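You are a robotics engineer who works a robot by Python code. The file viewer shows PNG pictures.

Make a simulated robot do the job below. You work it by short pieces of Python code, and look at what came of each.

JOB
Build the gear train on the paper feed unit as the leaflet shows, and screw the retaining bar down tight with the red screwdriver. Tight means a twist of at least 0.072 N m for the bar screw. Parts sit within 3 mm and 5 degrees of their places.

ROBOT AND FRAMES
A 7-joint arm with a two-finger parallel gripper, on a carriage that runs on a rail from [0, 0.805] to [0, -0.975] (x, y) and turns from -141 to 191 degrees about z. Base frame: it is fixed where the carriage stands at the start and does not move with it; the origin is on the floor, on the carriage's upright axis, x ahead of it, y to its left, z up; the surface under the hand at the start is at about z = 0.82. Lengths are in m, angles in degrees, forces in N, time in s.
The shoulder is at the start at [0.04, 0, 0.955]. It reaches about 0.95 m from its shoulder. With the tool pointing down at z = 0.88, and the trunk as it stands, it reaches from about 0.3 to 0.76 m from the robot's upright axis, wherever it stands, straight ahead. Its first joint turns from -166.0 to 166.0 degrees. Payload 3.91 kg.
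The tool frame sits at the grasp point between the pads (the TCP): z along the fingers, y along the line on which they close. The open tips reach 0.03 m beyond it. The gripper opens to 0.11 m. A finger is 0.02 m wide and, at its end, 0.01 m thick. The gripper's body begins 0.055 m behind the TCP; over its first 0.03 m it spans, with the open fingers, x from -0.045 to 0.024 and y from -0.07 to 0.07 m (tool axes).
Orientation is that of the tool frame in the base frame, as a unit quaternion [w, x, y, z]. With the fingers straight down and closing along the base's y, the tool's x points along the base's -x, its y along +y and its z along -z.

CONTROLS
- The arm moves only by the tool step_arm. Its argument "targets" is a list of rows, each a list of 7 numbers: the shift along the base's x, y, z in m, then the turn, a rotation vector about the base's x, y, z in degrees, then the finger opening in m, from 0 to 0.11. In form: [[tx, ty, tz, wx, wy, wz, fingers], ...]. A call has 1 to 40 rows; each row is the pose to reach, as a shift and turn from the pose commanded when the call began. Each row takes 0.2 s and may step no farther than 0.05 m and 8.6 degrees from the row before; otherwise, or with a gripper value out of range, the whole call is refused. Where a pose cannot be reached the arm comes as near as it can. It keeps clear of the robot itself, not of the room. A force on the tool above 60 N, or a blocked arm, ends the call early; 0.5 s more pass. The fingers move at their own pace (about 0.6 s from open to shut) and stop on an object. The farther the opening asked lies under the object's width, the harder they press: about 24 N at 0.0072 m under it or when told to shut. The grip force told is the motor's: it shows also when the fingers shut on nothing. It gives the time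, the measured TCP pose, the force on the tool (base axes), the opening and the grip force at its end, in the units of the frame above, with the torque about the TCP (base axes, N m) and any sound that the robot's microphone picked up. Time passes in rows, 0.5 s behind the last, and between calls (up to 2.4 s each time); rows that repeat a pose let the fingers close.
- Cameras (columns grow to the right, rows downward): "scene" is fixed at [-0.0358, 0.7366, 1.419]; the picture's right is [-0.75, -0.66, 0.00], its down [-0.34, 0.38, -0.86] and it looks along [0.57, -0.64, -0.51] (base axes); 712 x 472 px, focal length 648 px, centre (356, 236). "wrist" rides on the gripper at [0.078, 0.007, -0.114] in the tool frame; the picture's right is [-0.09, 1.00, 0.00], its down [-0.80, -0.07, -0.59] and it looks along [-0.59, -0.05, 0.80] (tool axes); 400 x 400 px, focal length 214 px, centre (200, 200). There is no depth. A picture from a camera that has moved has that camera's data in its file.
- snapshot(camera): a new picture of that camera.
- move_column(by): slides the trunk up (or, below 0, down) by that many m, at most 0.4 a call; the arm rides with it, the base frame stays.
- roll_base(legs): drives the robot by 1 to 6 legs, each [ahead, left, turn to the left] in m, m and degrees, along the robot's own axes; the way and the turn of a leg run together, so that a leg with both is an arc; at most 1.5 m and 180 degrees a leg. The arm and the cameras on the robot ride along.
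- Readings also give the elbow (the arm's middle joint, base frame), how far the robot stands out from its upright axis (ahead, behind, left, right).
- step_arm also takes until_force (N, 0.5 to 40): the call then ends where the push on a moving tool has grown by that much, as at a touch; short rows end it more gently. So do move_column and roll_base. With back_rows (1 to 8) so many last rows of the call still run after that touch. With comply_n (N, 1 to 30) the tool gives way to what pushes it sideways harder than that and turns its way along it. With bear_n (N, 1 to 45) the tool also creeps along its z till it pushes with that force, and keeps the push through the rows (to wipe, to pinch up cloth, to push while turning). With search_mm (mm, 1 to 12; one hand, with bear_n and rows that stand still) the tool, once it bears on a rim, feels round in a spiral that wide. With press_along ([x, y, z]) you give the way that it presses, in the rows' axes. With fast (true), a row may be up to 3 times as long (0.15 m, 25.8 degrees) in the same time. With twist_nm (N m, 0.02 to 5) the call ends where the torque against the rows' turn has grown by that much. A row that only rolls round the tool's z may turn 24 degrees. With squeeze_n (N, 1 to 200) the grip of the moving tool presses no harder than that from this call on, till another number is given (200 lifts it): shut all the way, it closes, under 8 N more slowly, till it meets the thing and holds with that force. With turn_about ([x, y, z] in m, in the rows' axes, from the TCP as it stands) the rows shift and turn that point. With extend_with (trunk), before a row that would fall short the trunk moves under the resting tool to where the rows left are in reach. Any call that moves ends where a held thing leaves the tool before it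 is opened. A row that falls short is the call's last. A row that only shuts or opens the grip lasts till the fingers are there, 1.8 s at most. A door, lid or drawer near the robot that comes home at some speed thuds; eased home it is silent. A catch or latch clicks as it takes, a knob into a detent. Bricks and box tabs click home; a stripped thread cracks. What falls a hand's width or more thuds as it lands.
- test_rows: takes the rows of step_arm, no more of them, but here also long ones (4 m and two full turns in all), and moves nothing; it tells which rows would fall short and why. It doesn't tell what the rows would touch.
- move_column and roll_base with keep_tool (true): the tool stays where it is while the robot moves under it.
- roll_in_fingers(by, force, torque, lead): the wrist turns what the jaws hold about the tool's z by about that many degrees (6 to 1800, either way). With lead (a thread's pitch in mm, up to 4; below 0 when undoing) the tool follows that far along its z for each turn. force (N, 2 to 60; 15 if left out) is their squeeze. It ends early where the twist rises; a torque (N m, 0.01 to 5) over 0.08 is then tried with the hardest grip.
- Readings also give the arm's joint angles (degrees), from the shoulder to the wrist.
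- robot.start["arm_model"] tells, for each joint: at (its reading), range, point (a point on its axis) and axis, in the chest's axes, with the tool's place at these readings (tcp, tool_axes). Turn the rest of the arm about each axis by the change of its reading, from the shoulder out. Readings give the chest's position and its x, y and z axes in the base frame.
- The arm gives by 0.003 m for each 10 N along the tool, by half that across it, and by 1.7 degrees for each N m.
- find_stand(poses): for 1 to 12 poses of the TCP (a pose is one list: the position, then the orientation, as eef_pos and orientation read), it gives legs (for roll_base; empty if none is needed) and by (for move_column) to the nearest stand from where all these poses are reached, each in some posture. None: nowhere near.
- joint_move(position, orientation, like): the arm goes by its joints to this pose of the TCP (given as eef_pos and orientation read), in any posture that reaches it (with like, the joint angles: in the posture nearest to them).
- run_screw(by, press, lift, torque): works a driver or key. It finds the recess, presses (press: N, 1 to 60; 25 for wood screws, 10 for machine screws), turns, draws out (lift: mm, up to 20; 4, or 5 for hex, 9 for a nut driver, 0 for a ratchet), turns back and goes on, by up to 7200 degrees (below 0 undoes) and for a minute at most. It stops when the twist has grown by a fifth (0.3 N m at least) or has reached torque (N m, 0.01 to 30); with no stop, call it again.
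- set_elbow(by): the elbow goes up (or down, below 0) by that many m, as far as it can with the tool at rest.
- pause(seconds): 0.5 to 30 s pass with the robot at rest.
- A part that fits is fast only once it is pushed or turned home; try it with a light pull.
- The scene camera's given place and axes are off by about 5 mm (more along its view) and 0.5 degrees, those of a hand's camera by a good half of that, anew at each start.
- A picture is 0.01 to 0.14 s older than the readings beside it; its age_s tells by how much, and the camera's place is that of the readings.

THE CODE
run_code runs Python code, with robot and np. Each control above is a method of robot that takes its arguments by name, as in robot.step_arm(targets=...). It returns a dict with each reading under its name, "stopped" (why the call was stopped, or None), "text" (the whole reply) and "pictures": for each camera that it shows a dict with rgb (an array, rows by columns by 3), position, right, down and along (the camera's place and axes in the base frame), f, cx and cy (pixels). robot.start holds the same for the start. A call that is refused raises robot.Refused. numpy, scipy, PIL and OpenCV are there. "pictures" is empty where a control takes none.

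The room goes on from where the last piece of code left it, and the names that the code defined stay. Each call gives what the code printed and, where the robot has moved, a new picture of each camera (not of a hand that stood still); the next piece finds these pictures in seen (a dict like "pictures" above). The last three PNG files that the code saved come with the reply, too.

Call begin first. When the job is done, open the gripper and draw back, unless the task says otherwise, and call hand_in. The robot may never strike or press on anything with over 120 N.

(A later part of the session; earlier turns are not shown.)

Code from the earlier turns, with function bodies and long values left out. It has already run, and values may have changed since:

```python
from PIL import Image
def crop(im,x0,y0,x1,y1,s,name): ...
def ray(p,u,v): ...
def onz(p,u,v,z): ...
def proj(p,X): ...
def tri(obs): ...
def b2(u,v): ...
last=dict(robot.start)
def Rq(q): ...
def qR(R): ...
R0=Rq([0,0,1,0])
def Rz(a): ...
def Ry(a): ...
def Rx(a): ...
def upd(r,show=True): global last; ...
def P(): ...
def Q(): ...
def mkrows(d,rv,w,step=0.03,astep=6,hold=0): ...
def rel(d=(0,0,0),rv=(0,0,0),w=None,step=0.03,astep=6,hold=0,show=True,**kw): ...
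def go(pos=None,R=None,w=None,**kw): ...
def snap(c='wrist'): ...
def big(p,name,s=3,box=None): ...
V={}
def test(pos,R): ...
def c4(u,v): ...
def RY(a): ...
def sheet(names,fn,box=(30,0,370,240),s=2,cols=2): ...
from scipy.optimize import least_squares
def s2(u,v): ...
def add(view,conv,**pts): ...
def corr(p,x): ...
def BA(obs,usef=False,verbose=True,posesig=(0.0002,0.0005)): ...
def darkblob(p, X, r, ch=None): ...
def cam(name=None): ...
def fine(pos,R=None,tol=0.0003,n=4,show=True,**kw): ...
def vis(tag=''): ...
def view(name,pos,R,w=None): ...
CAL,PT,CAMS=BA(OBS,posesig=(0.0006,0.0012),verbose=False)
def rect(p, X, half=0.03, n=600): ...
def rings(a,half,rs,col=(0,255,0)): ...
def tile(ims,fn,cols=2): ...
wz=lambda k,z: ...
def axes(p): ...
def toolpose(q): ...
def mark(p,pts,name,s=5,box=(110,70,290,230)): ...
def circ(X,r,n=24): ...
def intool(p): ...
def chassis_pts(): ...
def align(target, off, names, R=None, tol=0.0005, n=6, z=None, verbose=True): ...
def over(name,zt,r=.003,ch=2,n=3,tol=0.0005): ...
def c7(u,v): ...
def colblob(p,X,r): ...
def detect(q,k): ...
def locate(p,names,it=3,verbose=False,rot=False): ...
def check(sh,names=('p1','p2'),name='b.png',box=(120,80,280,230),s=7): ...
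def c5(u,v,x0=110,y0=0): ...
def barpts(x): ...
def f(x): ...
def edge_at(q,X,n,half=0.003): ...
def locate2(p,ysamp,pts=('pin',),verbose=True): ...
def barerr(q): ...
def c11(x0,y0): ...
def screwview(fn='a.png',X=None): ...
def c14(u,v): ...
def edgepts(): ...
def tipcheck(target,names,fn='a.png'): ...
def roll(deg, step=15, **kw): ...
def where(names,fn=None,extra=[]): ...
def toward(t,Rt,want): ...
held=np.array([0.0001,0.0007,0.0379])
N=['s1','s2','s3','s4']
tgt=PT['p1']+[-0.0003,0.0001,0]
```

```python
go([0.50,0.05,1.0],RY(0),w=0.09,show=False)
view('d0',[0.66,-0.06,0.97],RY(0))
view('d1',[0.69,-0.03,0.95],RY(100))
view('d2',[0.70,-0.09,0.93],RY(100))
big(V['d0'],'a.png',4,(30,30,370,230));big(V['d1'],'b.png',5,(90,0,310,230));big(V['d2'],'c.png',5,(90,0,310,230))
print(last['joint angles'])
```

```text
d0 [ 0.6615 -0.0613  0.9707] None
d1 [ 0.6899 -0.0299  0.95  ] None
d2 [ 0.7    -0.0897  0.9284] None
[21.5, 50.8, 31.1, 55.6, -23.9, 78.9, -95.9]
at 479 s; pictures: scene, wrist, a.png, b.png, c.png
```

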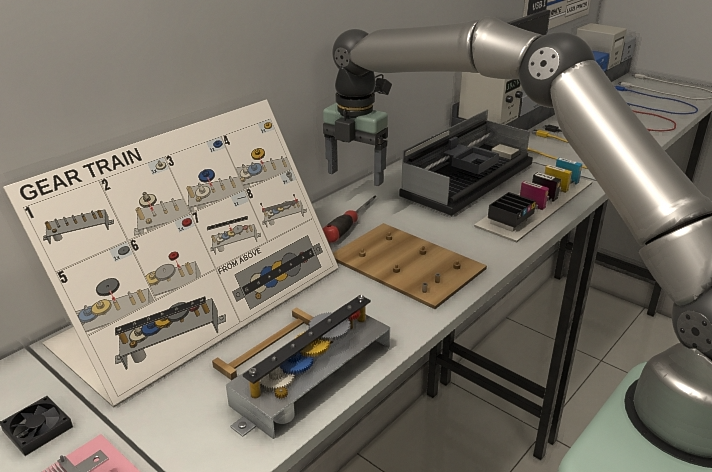

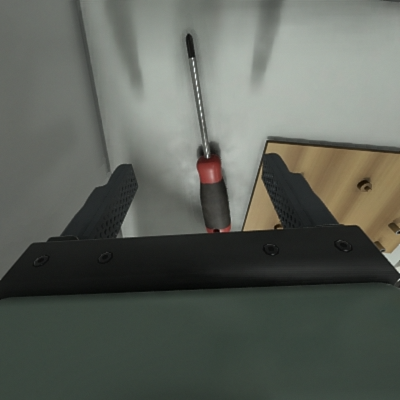

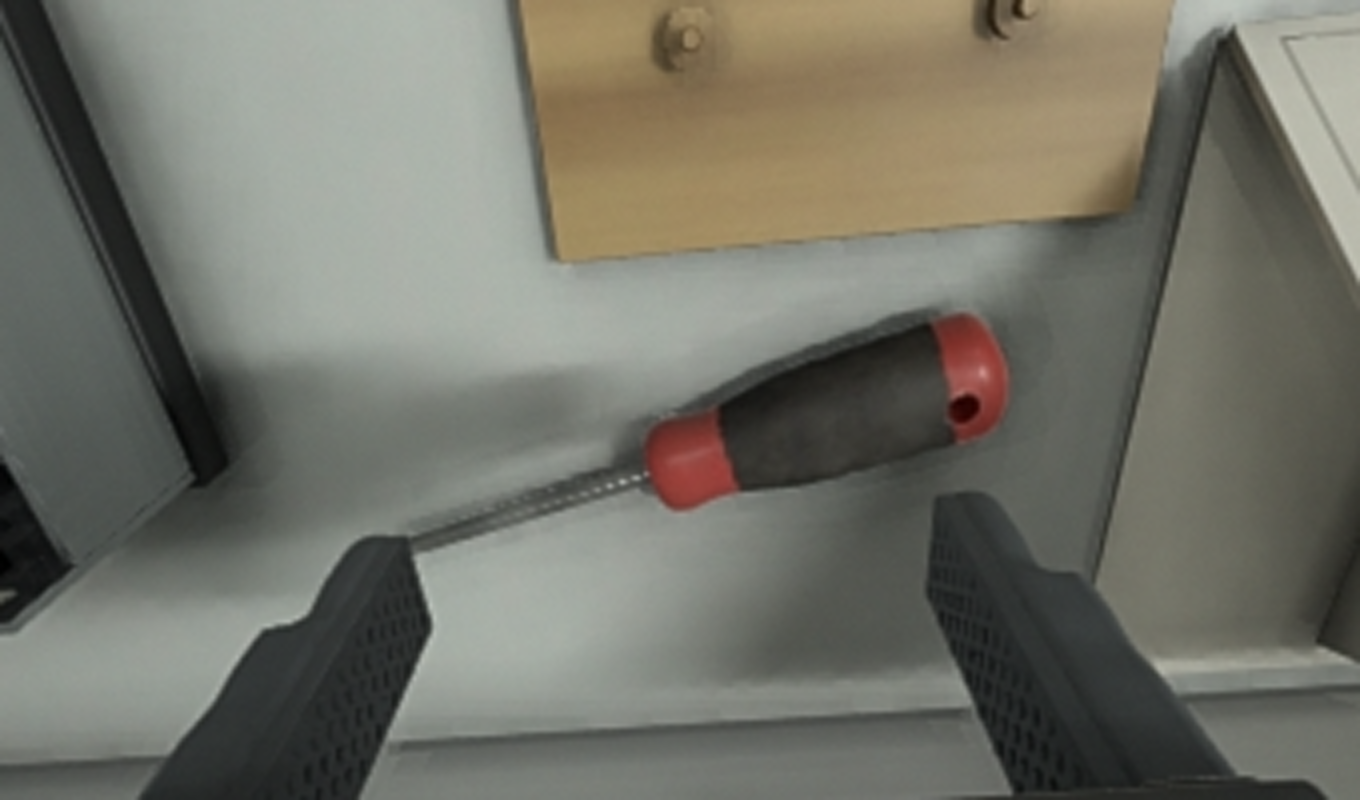

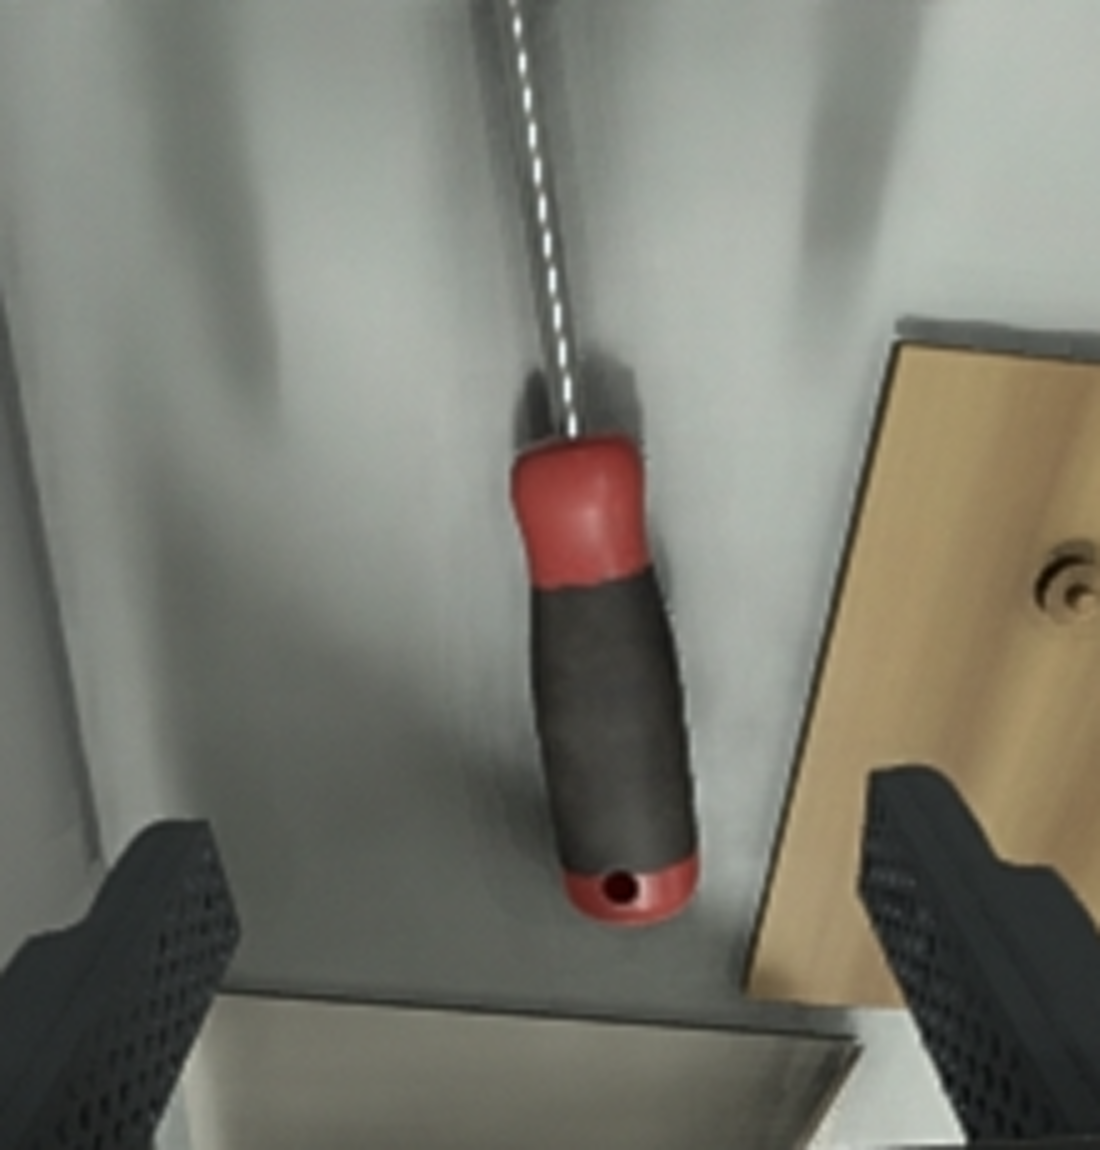

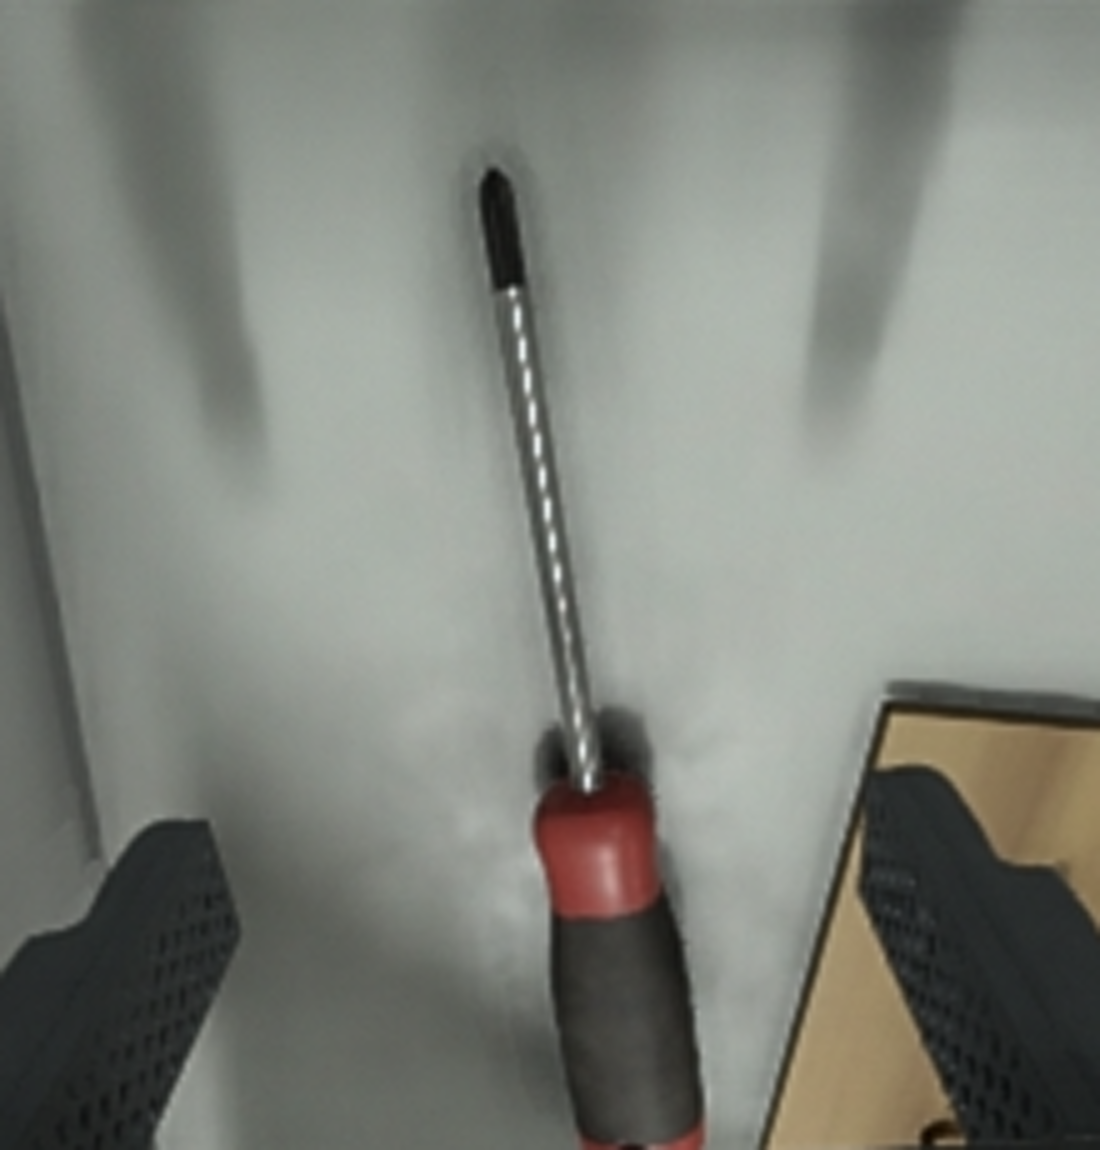

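```python
D0,D1,D2=[corr(V[n],CAL) for n in ['d0','d1','d2']]
a4=lambda u,v:(30+(u+.5)/4-.5,30+(v+.5)/4-.5);a5=lambda u,v:(90+(u+.5)/5-.5,(v+.5)/5-.5)
print('hole',tri([(D0,*a4(963,406)),(D1,*a5(621,886))]))
print('root',tri([(D0,*a4(648,477)),(D1,*a5(572,440)),(D2,*a5(589,788))]))
L=[(D0,[a4(*x) for x in [(415,545),(645,478),(730,450),(945,383)]]),(D1,[a5(*x) for x in [(510,0),(572,438),(592,577),(630,865)]]),(D2,[a5(*x) for x in [(494,168),(510,290),(589,788),(608,905),(640,1130)]])]
def f(x):
    A=np.array([x[0],0.03,x[1]]);B=np.array([x[2],-0.17,x[3]]);r=[]
    for p,pts in L:
        a=proj(p,A);b=proj(p,B);n=np.array([-(b-a)[1],(b-a)[0]]);n/=np.linalg.norm(n)
        r+=[(np.array(u)-a)@n for u in pts]
    return r
s=least_squares(f,[0.67,0.835,0.71,0.83],x_scale=1e-3);print(s.x,np.round(s.fun,2))
A=np.array([s.x[0],0.03,s.x[1]]);B=np.array([s.x[2],-0.17,s.x[3]]);ax0=(B-A)/np.linalg.norm(B-A)
def online(p,uv,A,ax):
    d=ray(p,*uv);M=np.array([ax,-d]).T;k=np.linalg.lstsq(M,p['position']-A,rcond=None)[0];return k[0],A+k[0]*ax
kt,TIP0=online(D2,a5(494,168),A,ax0);kb,BUTT0=online(D0,a4(1009,364),A,ax0);kr,_=online(D2,a5(589,788),A,ax0)
print('tip',TIP0,'butt',BUTT0,'len',kt-kb,'handle',kr-kb,'axis',ax0,np.degrees(np.arctan2(ax0[1],ax0[0])),np.degrees(np.arcsin(ax0[2])))
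# handle profile from view d1
a=rect(D1,BUTT0+ax0*0.05,0.07,700);Image.fromarray(a).save('a.png')
print('leaflet side',onz(D0,*a4(1215,60),0.82),onz(D0,*a4(1100,580),0.82))
```

```text
hole (array([0.6701, 0.0165, 0.8513]), [array([0.1814, 0.112 ]), array([ 0.1097, -0.1729])])
root (array([ 0.6897, -0.0699,  0.8331]), [array([ 0.438 , -0.7576]), array([-0.1721, -2.6787]), array([-0.525,  1.668])])
[0.6642 0.8391 0.7147 0.8287] [ 0.16 -0.6  -0.1   0.24 -1.16 -0.41 -0.11 -0.17  0.7   0.13  0.54  0.73  0.18]
tip [ 0.7147 -0.1699  0.8287] butt [0.6639 0.0311 0.8392] len 0.20759936538172857 handle 0.10639336709846485 axis [ 0.2448 -0.9682 -0.0508] -75.8101123170378 -2.913477427020387
leaflet side [0.6007 0.0771 0.82  ] [0.7457 0.079  0.82  ]
at 479 s; pictures: a.png
```

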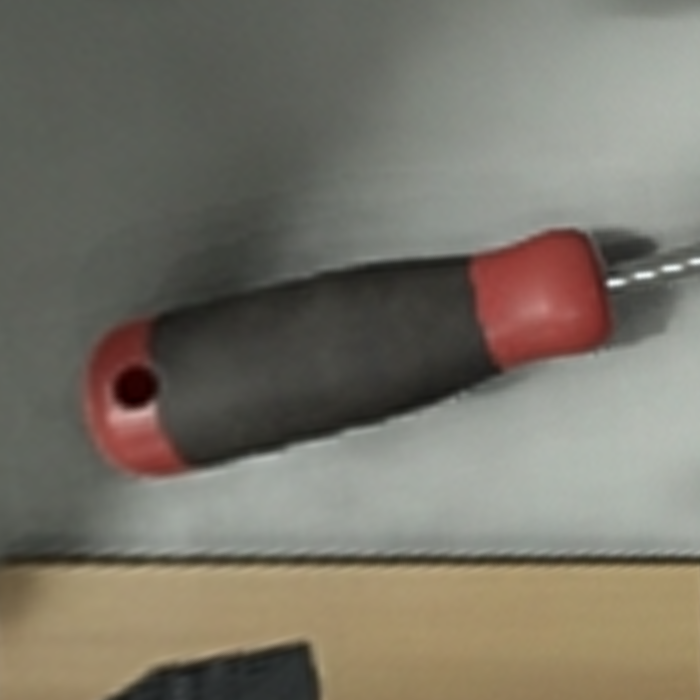

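```python
G0=BUTT0+0.052*ax0;print(G0,onz(D0,*a4(850,237),0.828))
Rd=RY(104.2)
go([G0[0],G0[1],0.92],Rd,w=0.05,show=False)
go([G0[0],G0[1],0.895],Rd,step=0.01)
p=cam('d3');t,R=toolpose(p)
mark(p,[BUTT0+k*ax0 for k in np.arange(0,0.208,0.01)],'a.png',5,(110,0,290,235));print(t)
```

```text
[ 0.6766 -0.0193  0.8366] [ 0.631  -0.0112  0.828 ]
t 481.5 pos [0.6771, -0.0184, 0.8938] rot [  0.8   0.1 104.5] F [-0.2, 0.8, -0.2] T [0.0, 0.0, 0.0] w 0.0503 g 0.0 stop None
    ["joints allow a turn about the tool's z of: [300.0, -90.0]"]
[ 0.6778 -0.0171  0.8935]
at 482 s; pictures: scene, wrist, a.png
```

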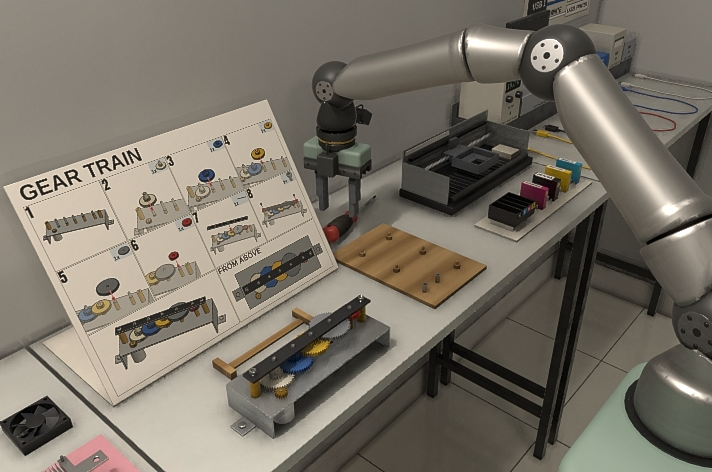

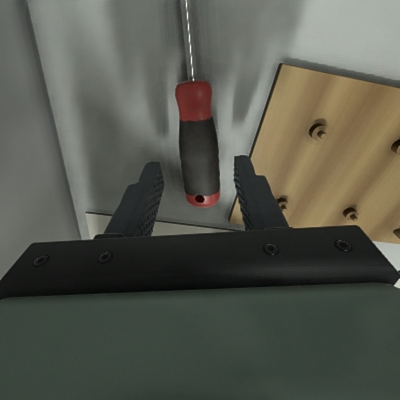

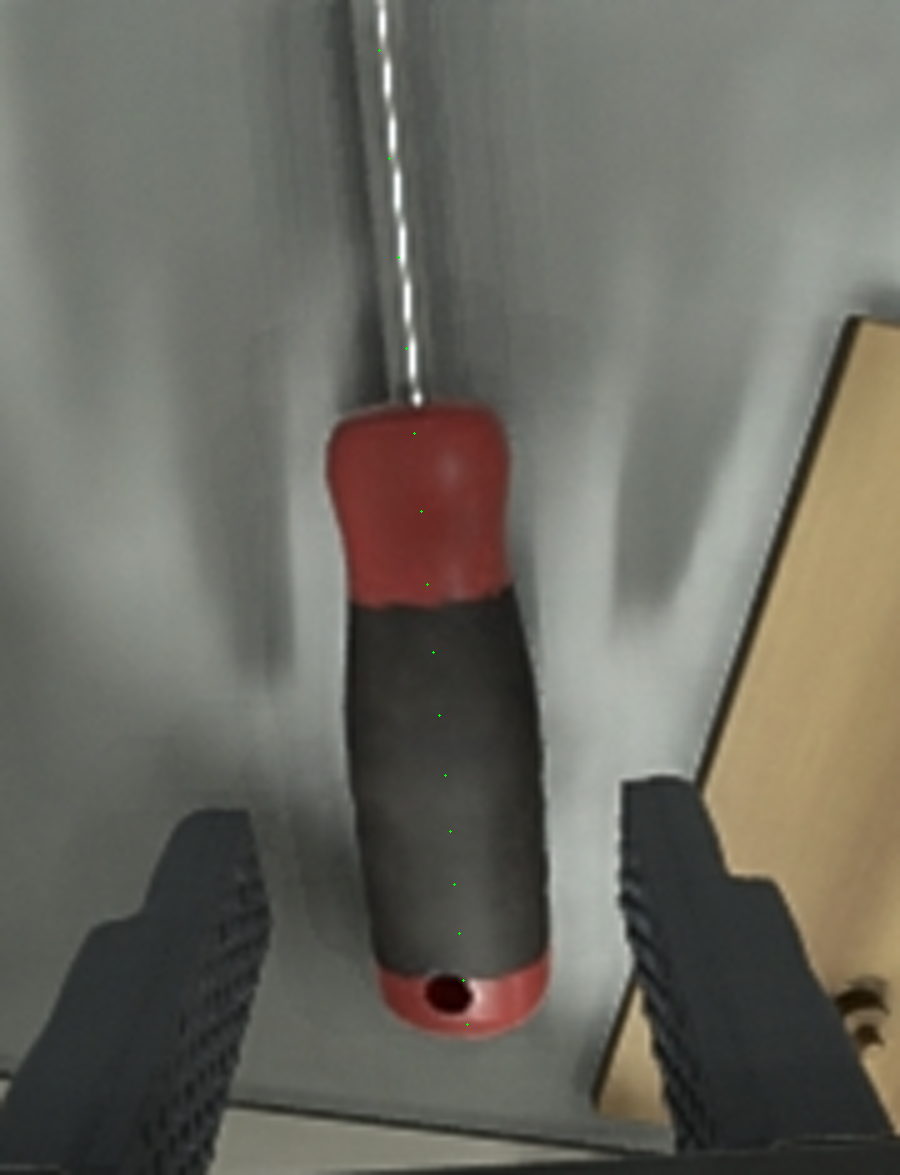

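```python
rel(np.array([G0[0]+0.0005,G0[1],0.856])-t,(Rd*Q().inv()).as_rotvec(degrees=True),step=0.005,until_force=5)
rel(w=0.04,hold=1,show=False)
rel(w=0.0,hold=3)
p=cam('d4');Tpick=(P()+toolpose(p)[0])/2;Rpick=Q();print(Tpick)
rel([0,0,0.02],step=0.004)
rel([-0.01,0,0.07],step=0.015)
p=cam('d5')
tile([V['d4']['rgb'],V['d5']['rgb']],'a.png')
```

```text
t 483.5 pos [0.6777, -0.0208, 0.856] rot [ -0.5  -0.  103.8] F [0.5, -0.3, 1.1] T [0.0, -0.01, 0.0] w 0.0503 g 0.0 stop None
    ["joints allow a turn about the tool's z of: [300.0, -90.0]"]
t 485.5 pos [0.6777, -0.0209, 0.8557] rot [ -0.5  -0.  103.8] F [0.4, -0.4, 0.1] T [0.02, -0.02, 0.03] w 0.0325 g 24.2 stop None
    ['mean force: [-0.17, -0.07, -0.07]', "joints allow a turn about the tool's z of: [300.0, -90.0]"]
[ 0.6782 -0.0215  0.8556]
t 487.0 pos [0.6776, -0.0198, 0.877] rot [ -0.5  -0.  103.8] F [0.0, 0.1, -0.3] T [0.02, 0.01, 0.0] w 0.0325 g 23.8 stop None
    ["joints allow a turn about the tool's z of: [300.0, -90.0]"]
t 488.4 pos [0.6665, -0.0196, 0.9457] rot [ -0.5  -0.  103.8] F [0.1, 0.2, 0.2] T [0.02, -0.04, 0.02] w 0.0325 g 23.7 stop None
    ["joints allow a turn about the tool's z of: [290.0, -90.0]"]
at 488 s; pictures: scene, wrist, a.png
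```

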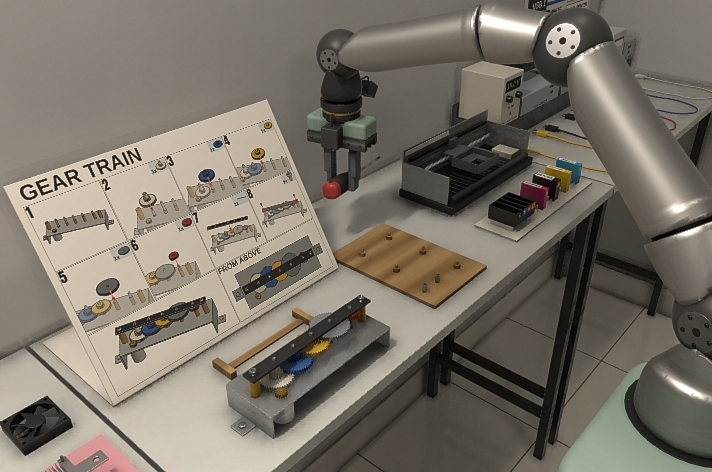

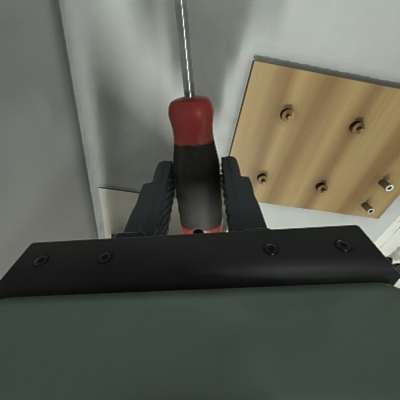

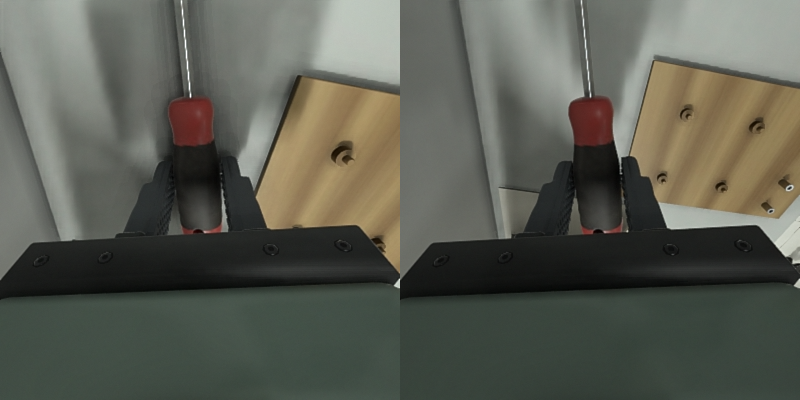

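```python
go([0.45,-0.02,0.97],Rd,step=0.025,show=False)
go([0.415,0.0,0.97],RY(180),astep=5,show=False)
go([0.413,0.11,0.97],RY(180),show=False)
go([0.413,0.11,0.87],RY(180),step=0.012)
go([0.413,0.11,0.864],RY(180),step=0.004)
rel([0,0,-0.012],step=0.001,until_force=3)
p=cam('d6');Tlay=(P()+toolpose(p)[0])/2;Rlay=Q();print(Tlay)
big(snap('scene'),'b.png',4,(280,190,500,400))
```

```text
t 498.2 pos [0.4116, 0.1061, 0.8694] rot [ -0.2   0.2 179.9] F [-0.1, -0.6, -0.9] T [-0.01, 0.04, 0.02] w 0.0325 g 24.3 stop None
    ["joints allow a turn about the tool's z of: [340.0, -70.0]"]
t 499.0 pos [0.415, 0.1129, 0.8633] rot [ -0.    0.2 179.9] F [0.8, -1.1, -0.2] T [0.01, 0.04, 0.02] w 0.0325 g 24.1 stop None
    ["joints allow a turn about the tool's z of: [340.0, -70.0]"]
t 501.3 pos [0.4135, 0.111, 0.8564] rot [ -0.2   0.2 179.8] F [0.0, 0.0, -0.1] T [-0.02, 0.02, 0.02] w 0.0325 g 23.8 stop stopped in row 9: the force on the tool changed by as much as was asked; the commanded pose now lies on the row's line, as far along as the tool got
    ["joints allow a turn about the tool's z of: [340.0, -70.0]", "stopped in row 9: the force on the tool changed by as much as was asked; the commanded pose now lies on the row's line, as far along as the tool got"]
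[0.4139 0.1116 0.8565]
at 501 s; pictures: scene, wrist, b.png
```

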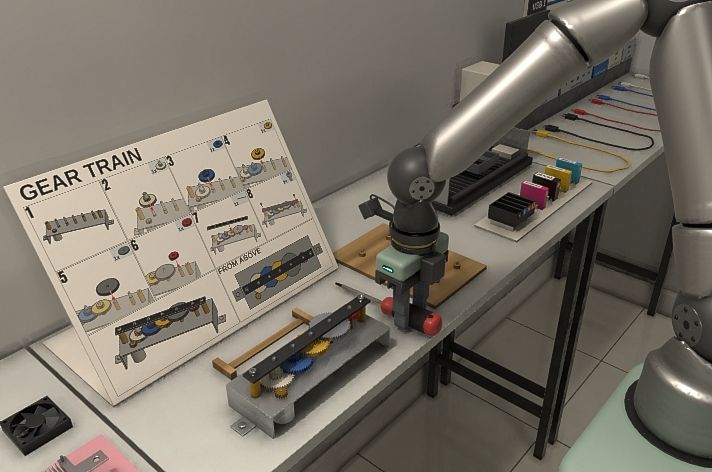

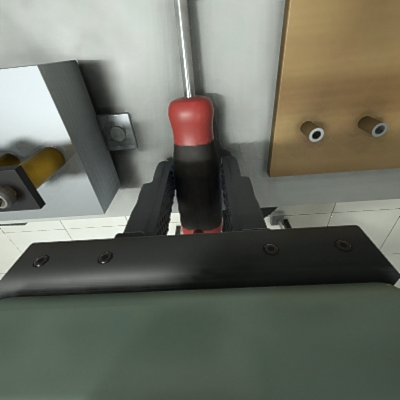

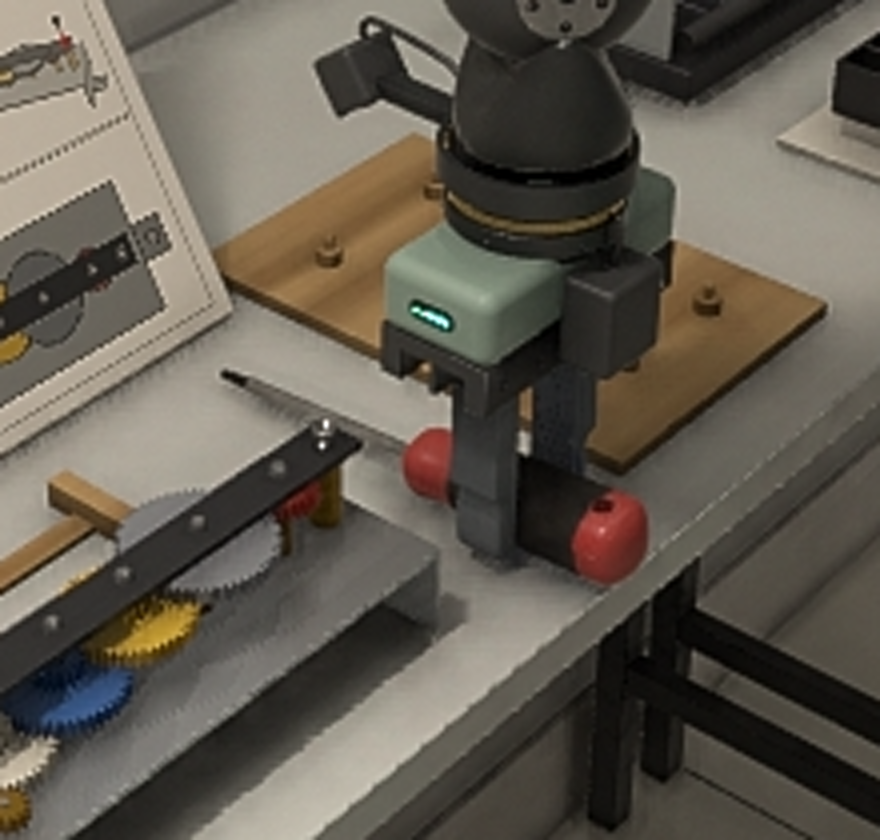

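```python
rel(w=0.038,hold=4)
p=cam('d7')
rel(w=0.05,hold=2,show=False)
rel([0,0,0.05],step=0.008,show=False)
view('e0',[0.46,0.11,0.94],RY(180),w=0.1)
go([0.47,0.10,0.96],RY(90),show=False)
view('e1',[0.47,0.075,0.935],RY(90))
view('e2',[0.47,0.08,0.93],Rx(35)*RY(90))
big(V['e0'],'a.png',5,(110,0,290,235));big(V['e1'],'b.png',4,(30,90,370,240));big(V['e2'],'c.png',4,(30,60,370,240))
```

```text
t 502.6 pos [0.4135, 0.111, 0.8564] rot [ -0.2   0.2 179.9] F [0.8, -0.8, -0.8] T [0.03, 0.02, -0.03] w 0.0376 g 0.0 stop None
    ['mean force: [0.05, 0.13, 0.19]', "joints allow a turn about the tool's z of: [340.0, -70.0]"]
e0 [0.4596 0.1099 0.9392] None
e1 [0.4704 0.0748 0.9363] None
e2 [0.47   0.0796 0.9306] None
at 512 s; pictures: scene, wrist, a.png, b.png, c.png
```

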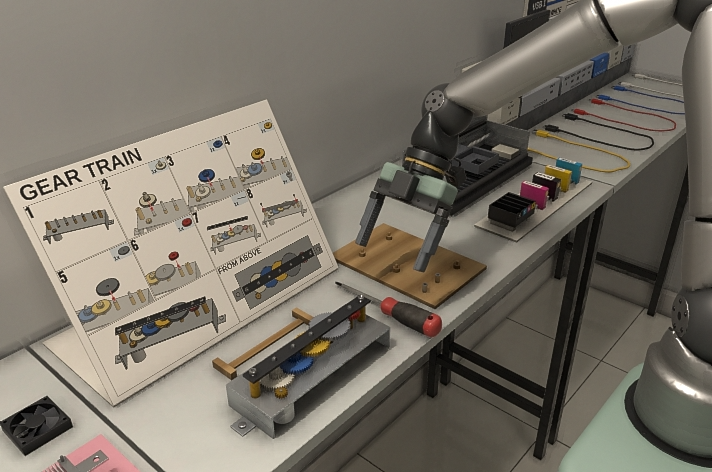

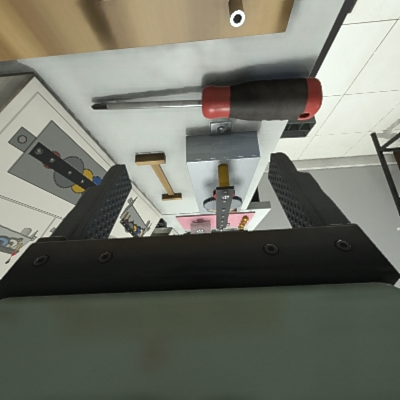

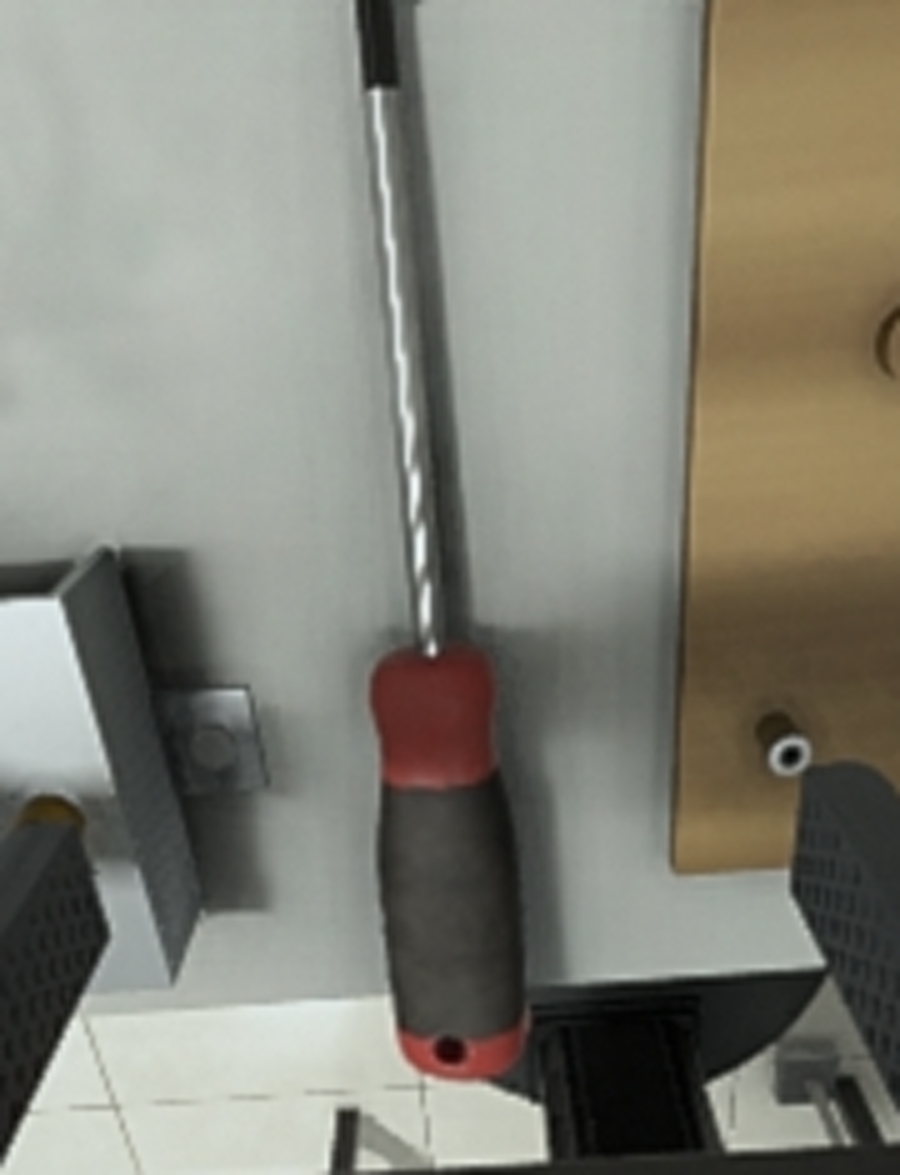

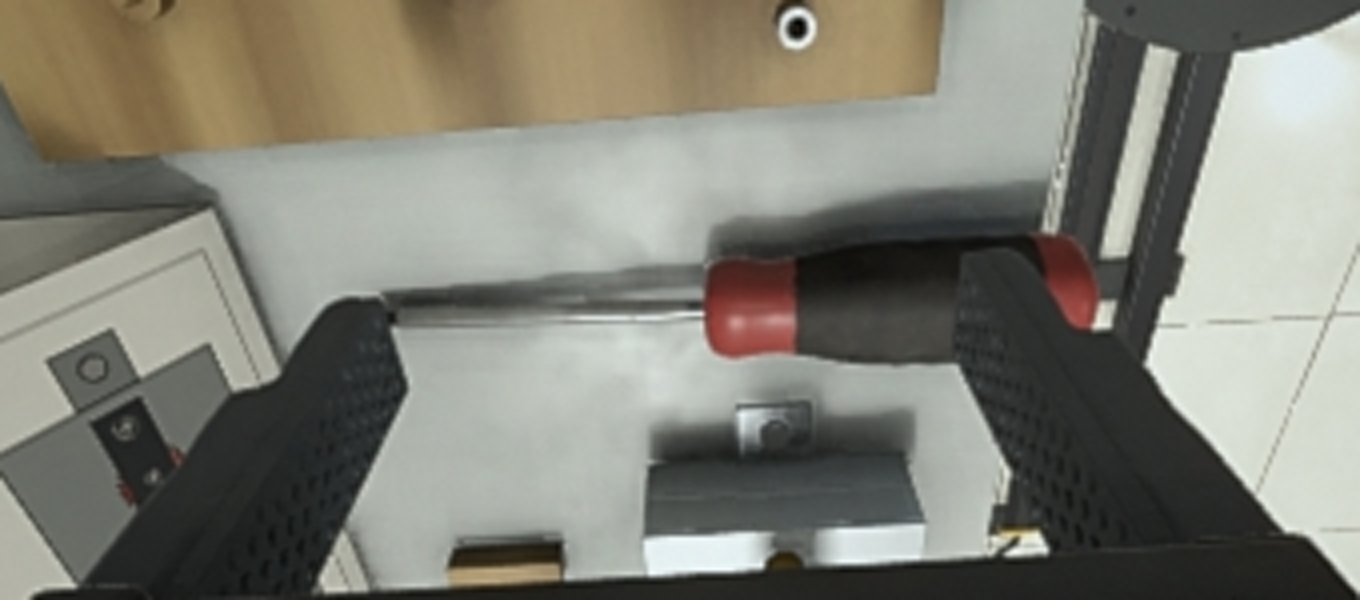

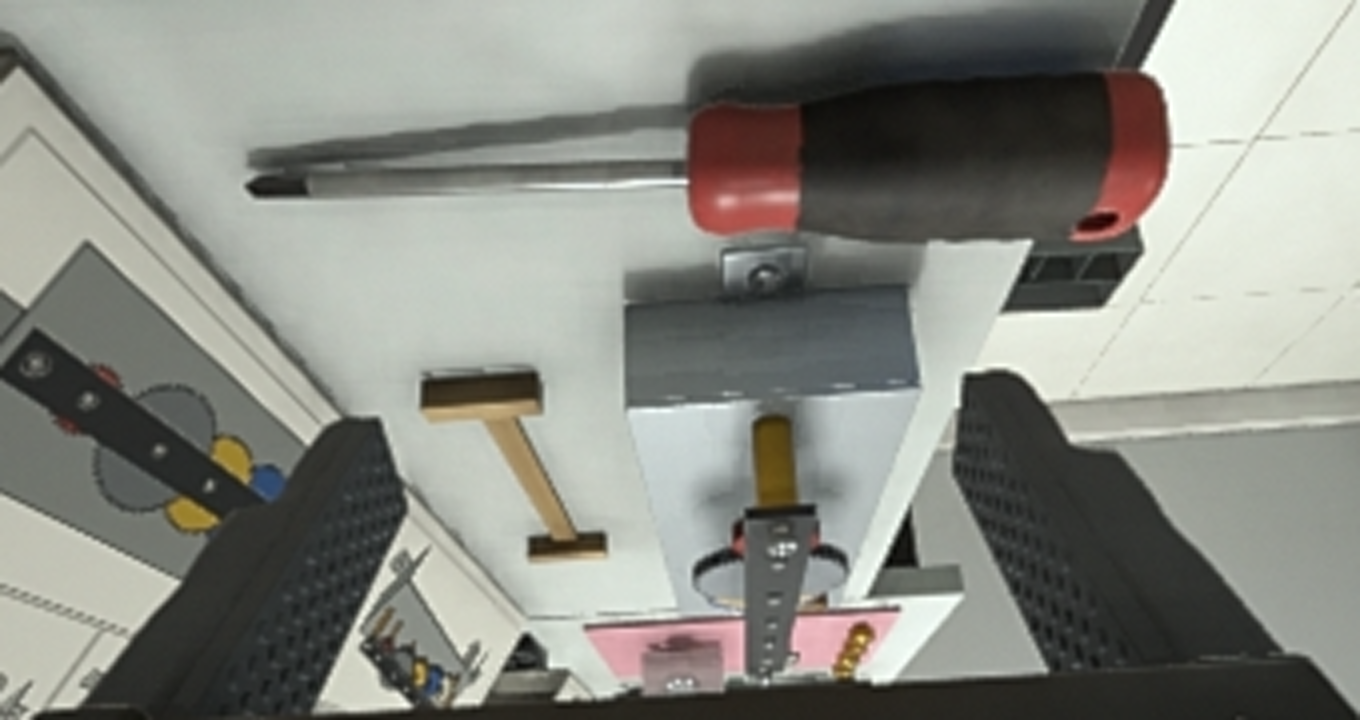

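```python
E0,E1,E2=[locate(corr(V[n],CAL),['sl2'])[0] for n in ['e0','e1','e2']]
f0=lambda u,v:(110+(u+.5)/5-.5,(v+.5)/5-.5);f1=lambda u,v:(30+(u+.5)/4-.5,90+(v+.5)/4-.5);f2=lambda u,v:(30+(u+.5)/4-.5,60+(v+.5)/4-.5)
L=[(E0,[f0(*x) for x in [(378,45),(382,88),(430,655),(433,700),(440,780),(464,1030)]]),(E1,[f1(*x) for x in [(400,317),(705,311),(797,307),(940,301)]]),(E2,[f2(*x) for x in [(246,187),(308,184),(690,172),(802,167),(960,160),(1110,153)]])]
def f(x):
    A=np.array([0.36,x[0],x[1]]);B=np.array([0.57,x[2],x[3]]);r=[]
    for p,pts in L:
        a=proj(p,A);b=proj(p,B);n=np.array([-(b-a)[1],(b-a)[0]]);n/=np.linalg.norm(n)
        r+=[(np.array(u)-a)@n for u in pts]
    return r
s=least_squares(f,[0.11,0.838,0.11,0.828],x_scale=1e-3);print(s.x,np.round(s.fun,2))
A=np.array([0.36,s.x[0],s.x[1]]);B=np.array([0.57,s.x[2],s.x[3]]);ax1=(B-A)/np.linalg.norm(B-A)
kt,TIP1=online(E2,f2(245,187),A,ax1);kb,BUTT1=online(E2,f2(1167,151),A,ax1)
yaw1=np.degrees(np.arctan2(ax1[1],ax1[0]));pit1=np.degrees(np.arcsin(ax1[2]))
print(TIP1,BUTT1,kt-kb,yaw1,pit1)
go([0.44,0.08,0.98],RY(90),show=False,w=0.05)
go([0.40,0.15,0.98],RY(0),show=False)
r=upd(robot.roll_base(legs=[[0,-0.25,0]]));print(r['robot x, y, heading'],r['joint angles'])
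Rh=Rz(yaw1)*Ry(-(90+pit1))*R0;print(Rh.apply([0,0,1]),ax1)
```

```text
[0.1132 0.8362 0.111  0.8248] [ 0.13  0.21  0.21  0.05  0.09  0.66 -0.39 -1.21 -0.91 -0.5   0.26  0.42 -0.19  0.01  0.26  0.59]
[0.5663 0.111  0.825 ] [0.3596 0.1132 0.8362] 0.20697906441036892 -0.6056017561786913 -3.091359764438031
t 519.4 pos [0.4026, -0.1013, 0.9794] rot [ 0.1 -0.1 -0.2] F [-0.9, 0.3, 0.0] T [0.0, 0.03, -0.01] w 0.0495 g 0.0 stop None
[0.0009, -0.2513, -0.9] [21.2, 4.6, 46.4, 116.6, -3.8, 60.2, 26.5]
[ 0.9985 -0.0106 -0.0539] [ 0.9985 -0.0106 -0.0539]
at 519 s; pictures: scene, wrist
```

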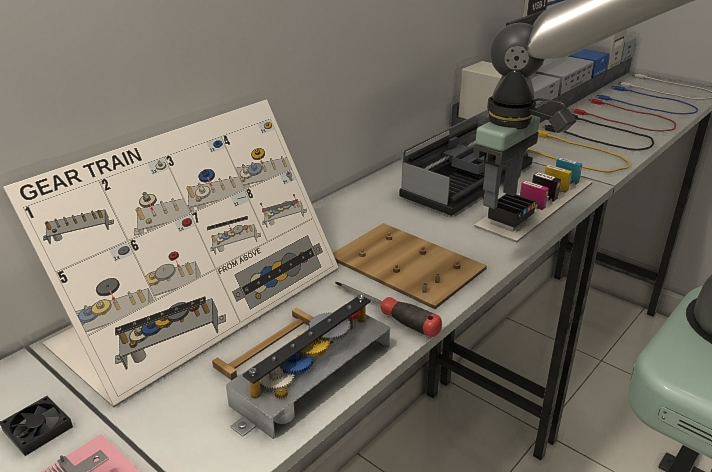

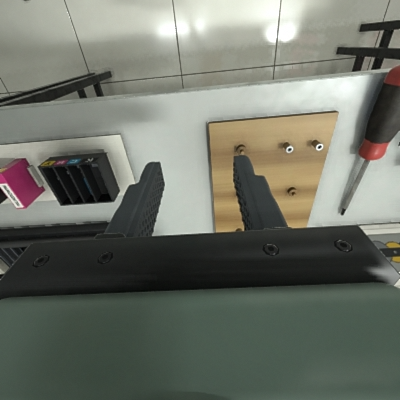

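```python
for n,E in [('e0',E0),('e1',E1),('e2',E2)]: print(n,((E['position']-corr(V[n],CAL)['position'])*1000).round(1))
known=[PT['A'],PT['B'],PT['Ab'],[0.4865,0.1748,0.8194],PT['sl2']]
axp=[np.array([0.3596,0.112,0.8391])+k*np.array([0.9986,-0.005,-0.053]) for k in np.arange(0,0.208,0.0115)]
mark(E2,known+axp,'a.png',5,(70,0,340,180));mark(E0,known+axp,'b.png',5,(110,0,290,235));mark(E1,known+axp,'c.png',5,(90,80,330,240));
```

```text
e0 [ 0.3 -0.2 -0.1]
e1 [-0.1  1.2  0.1]
e2 [-0.1  0.5  0.3]
at 519 s; pictures: a.png, b.png, c.png
```

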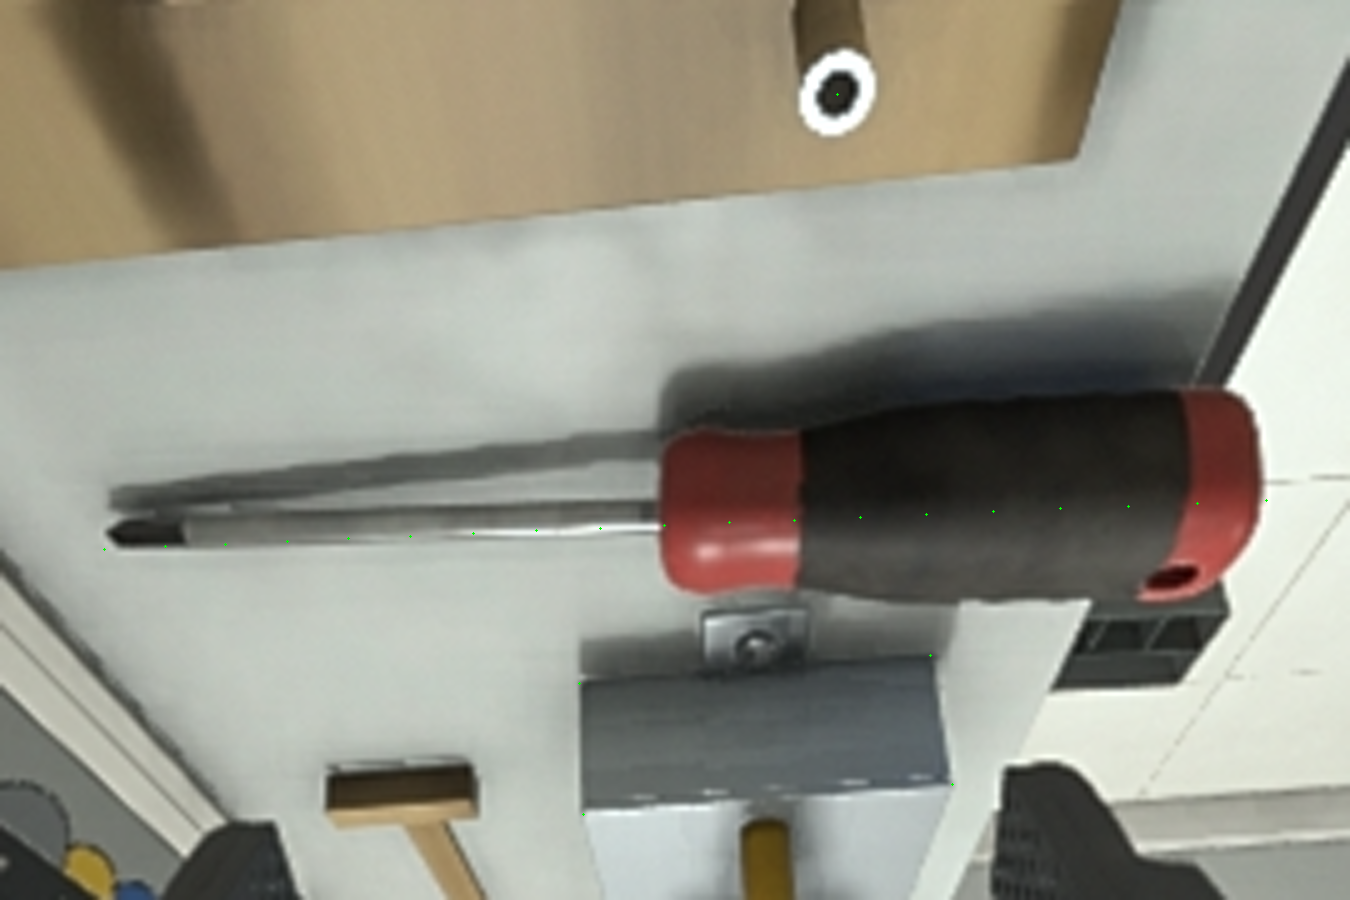

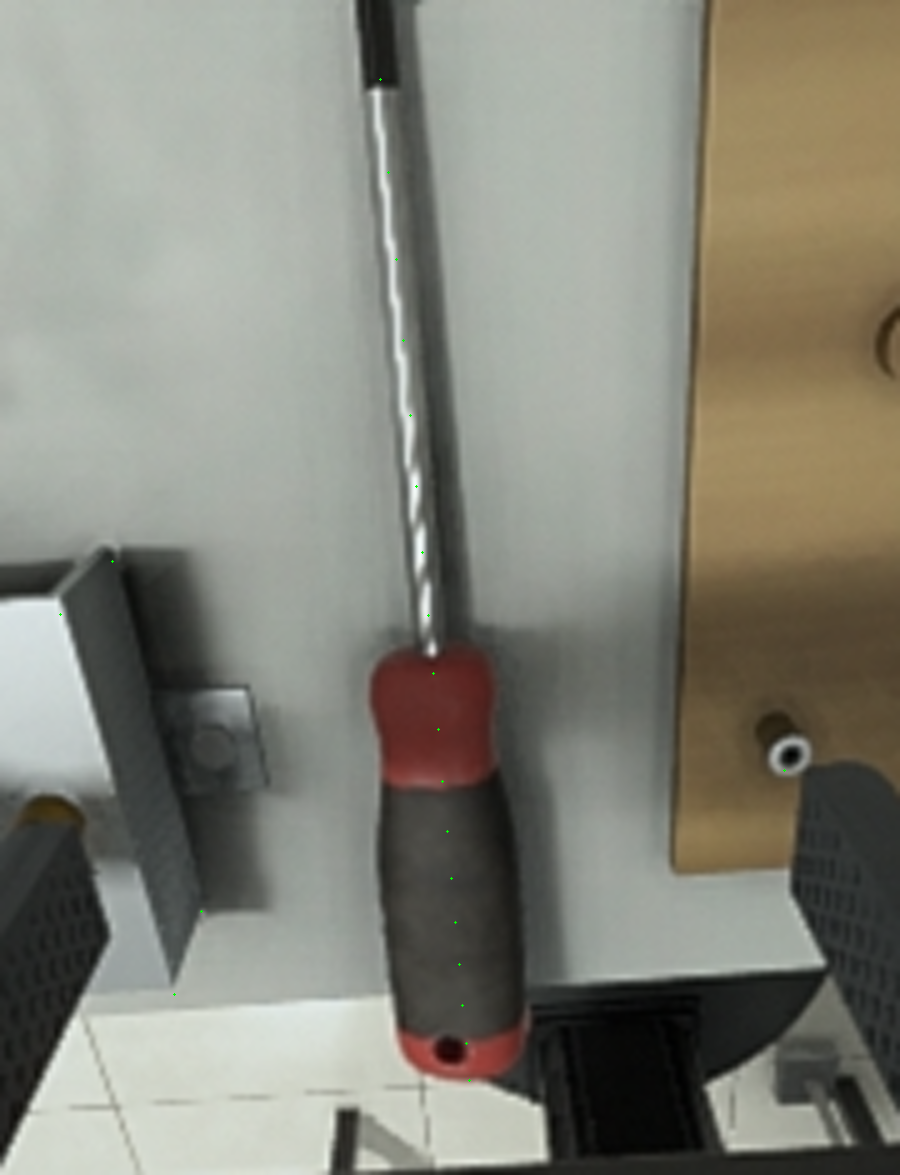

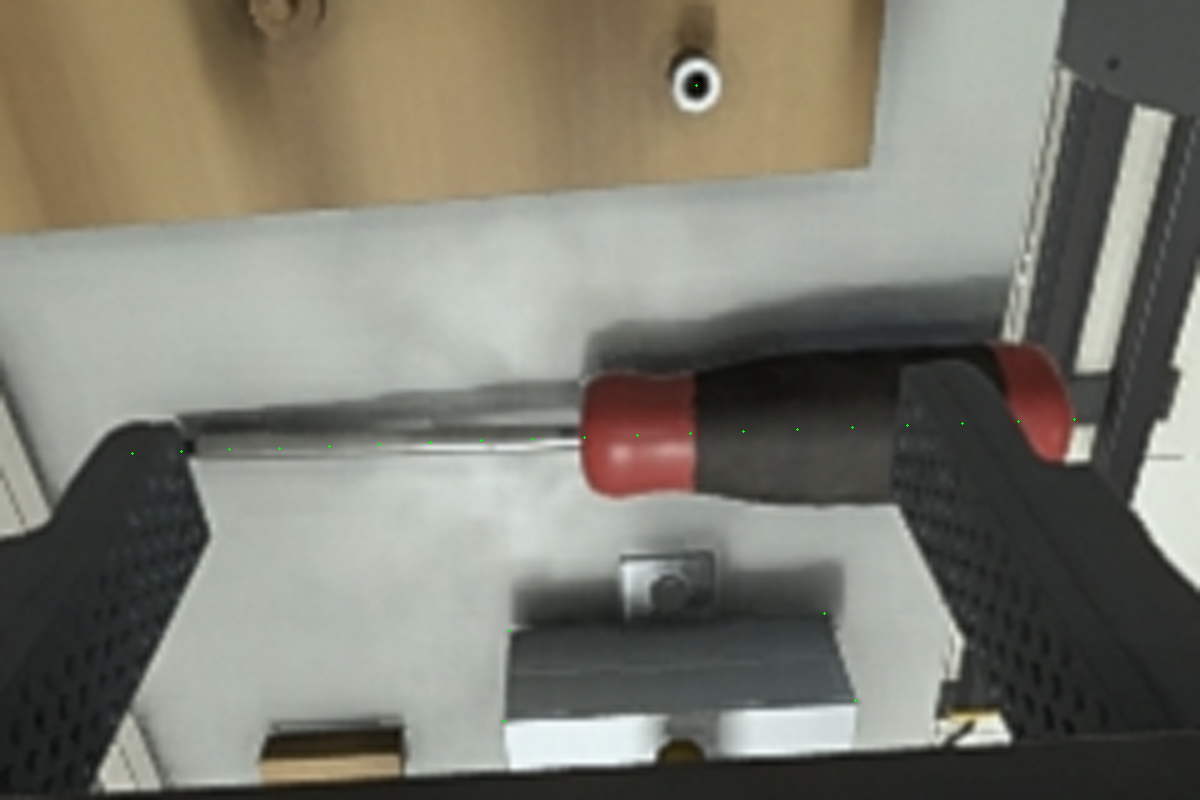

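```python
go([0.36,0.112,0.97],Ry(-30)*R0,w=0.07,show=False)
go([0.315,0.112,0.93],Ry(-65)*R0,show=False)
go([0.315,0.104,0.859],Ry(-65)*R0,step=0.01)
print(last['joint angles'])
p=cam('e3');print(p['position'])
def ring_yz(X,r): return [np.array(X)+r*np.array([0,np.cos(a),np.sin(a)]) for a in np.linspace(0,2*np.pi,24,endpoint=False)]
mark(p,[[0.3704,y,0.8195] for y in np.linspace(0.05,0.2,31)]+ring_yz(BUTT1+0.03*ax1,0.0167)+[BUTT1,PT['Ab'],PT['A'],PT['sl2']],'a.png',9,(135,110,280,205));
```

```text
t 525.3 pos [0.3153, 0.1039, 0.8569] rot [  0.  -65.1   0. ] F [0.5, -0.4, 0.5] T [0.03, 0.02, 0.02] w 0.0697 g 0.0 stop None
    ["joints allow a turn about the tool's z of: [20.0, -330.0]"]
[-43.1, 34.0, 38.2, 133.0, -100.8, 80.9, 156.2]
[0.186  0.1126 0.8351]
at 525 s; pictures: scene, wrist, a.png
```

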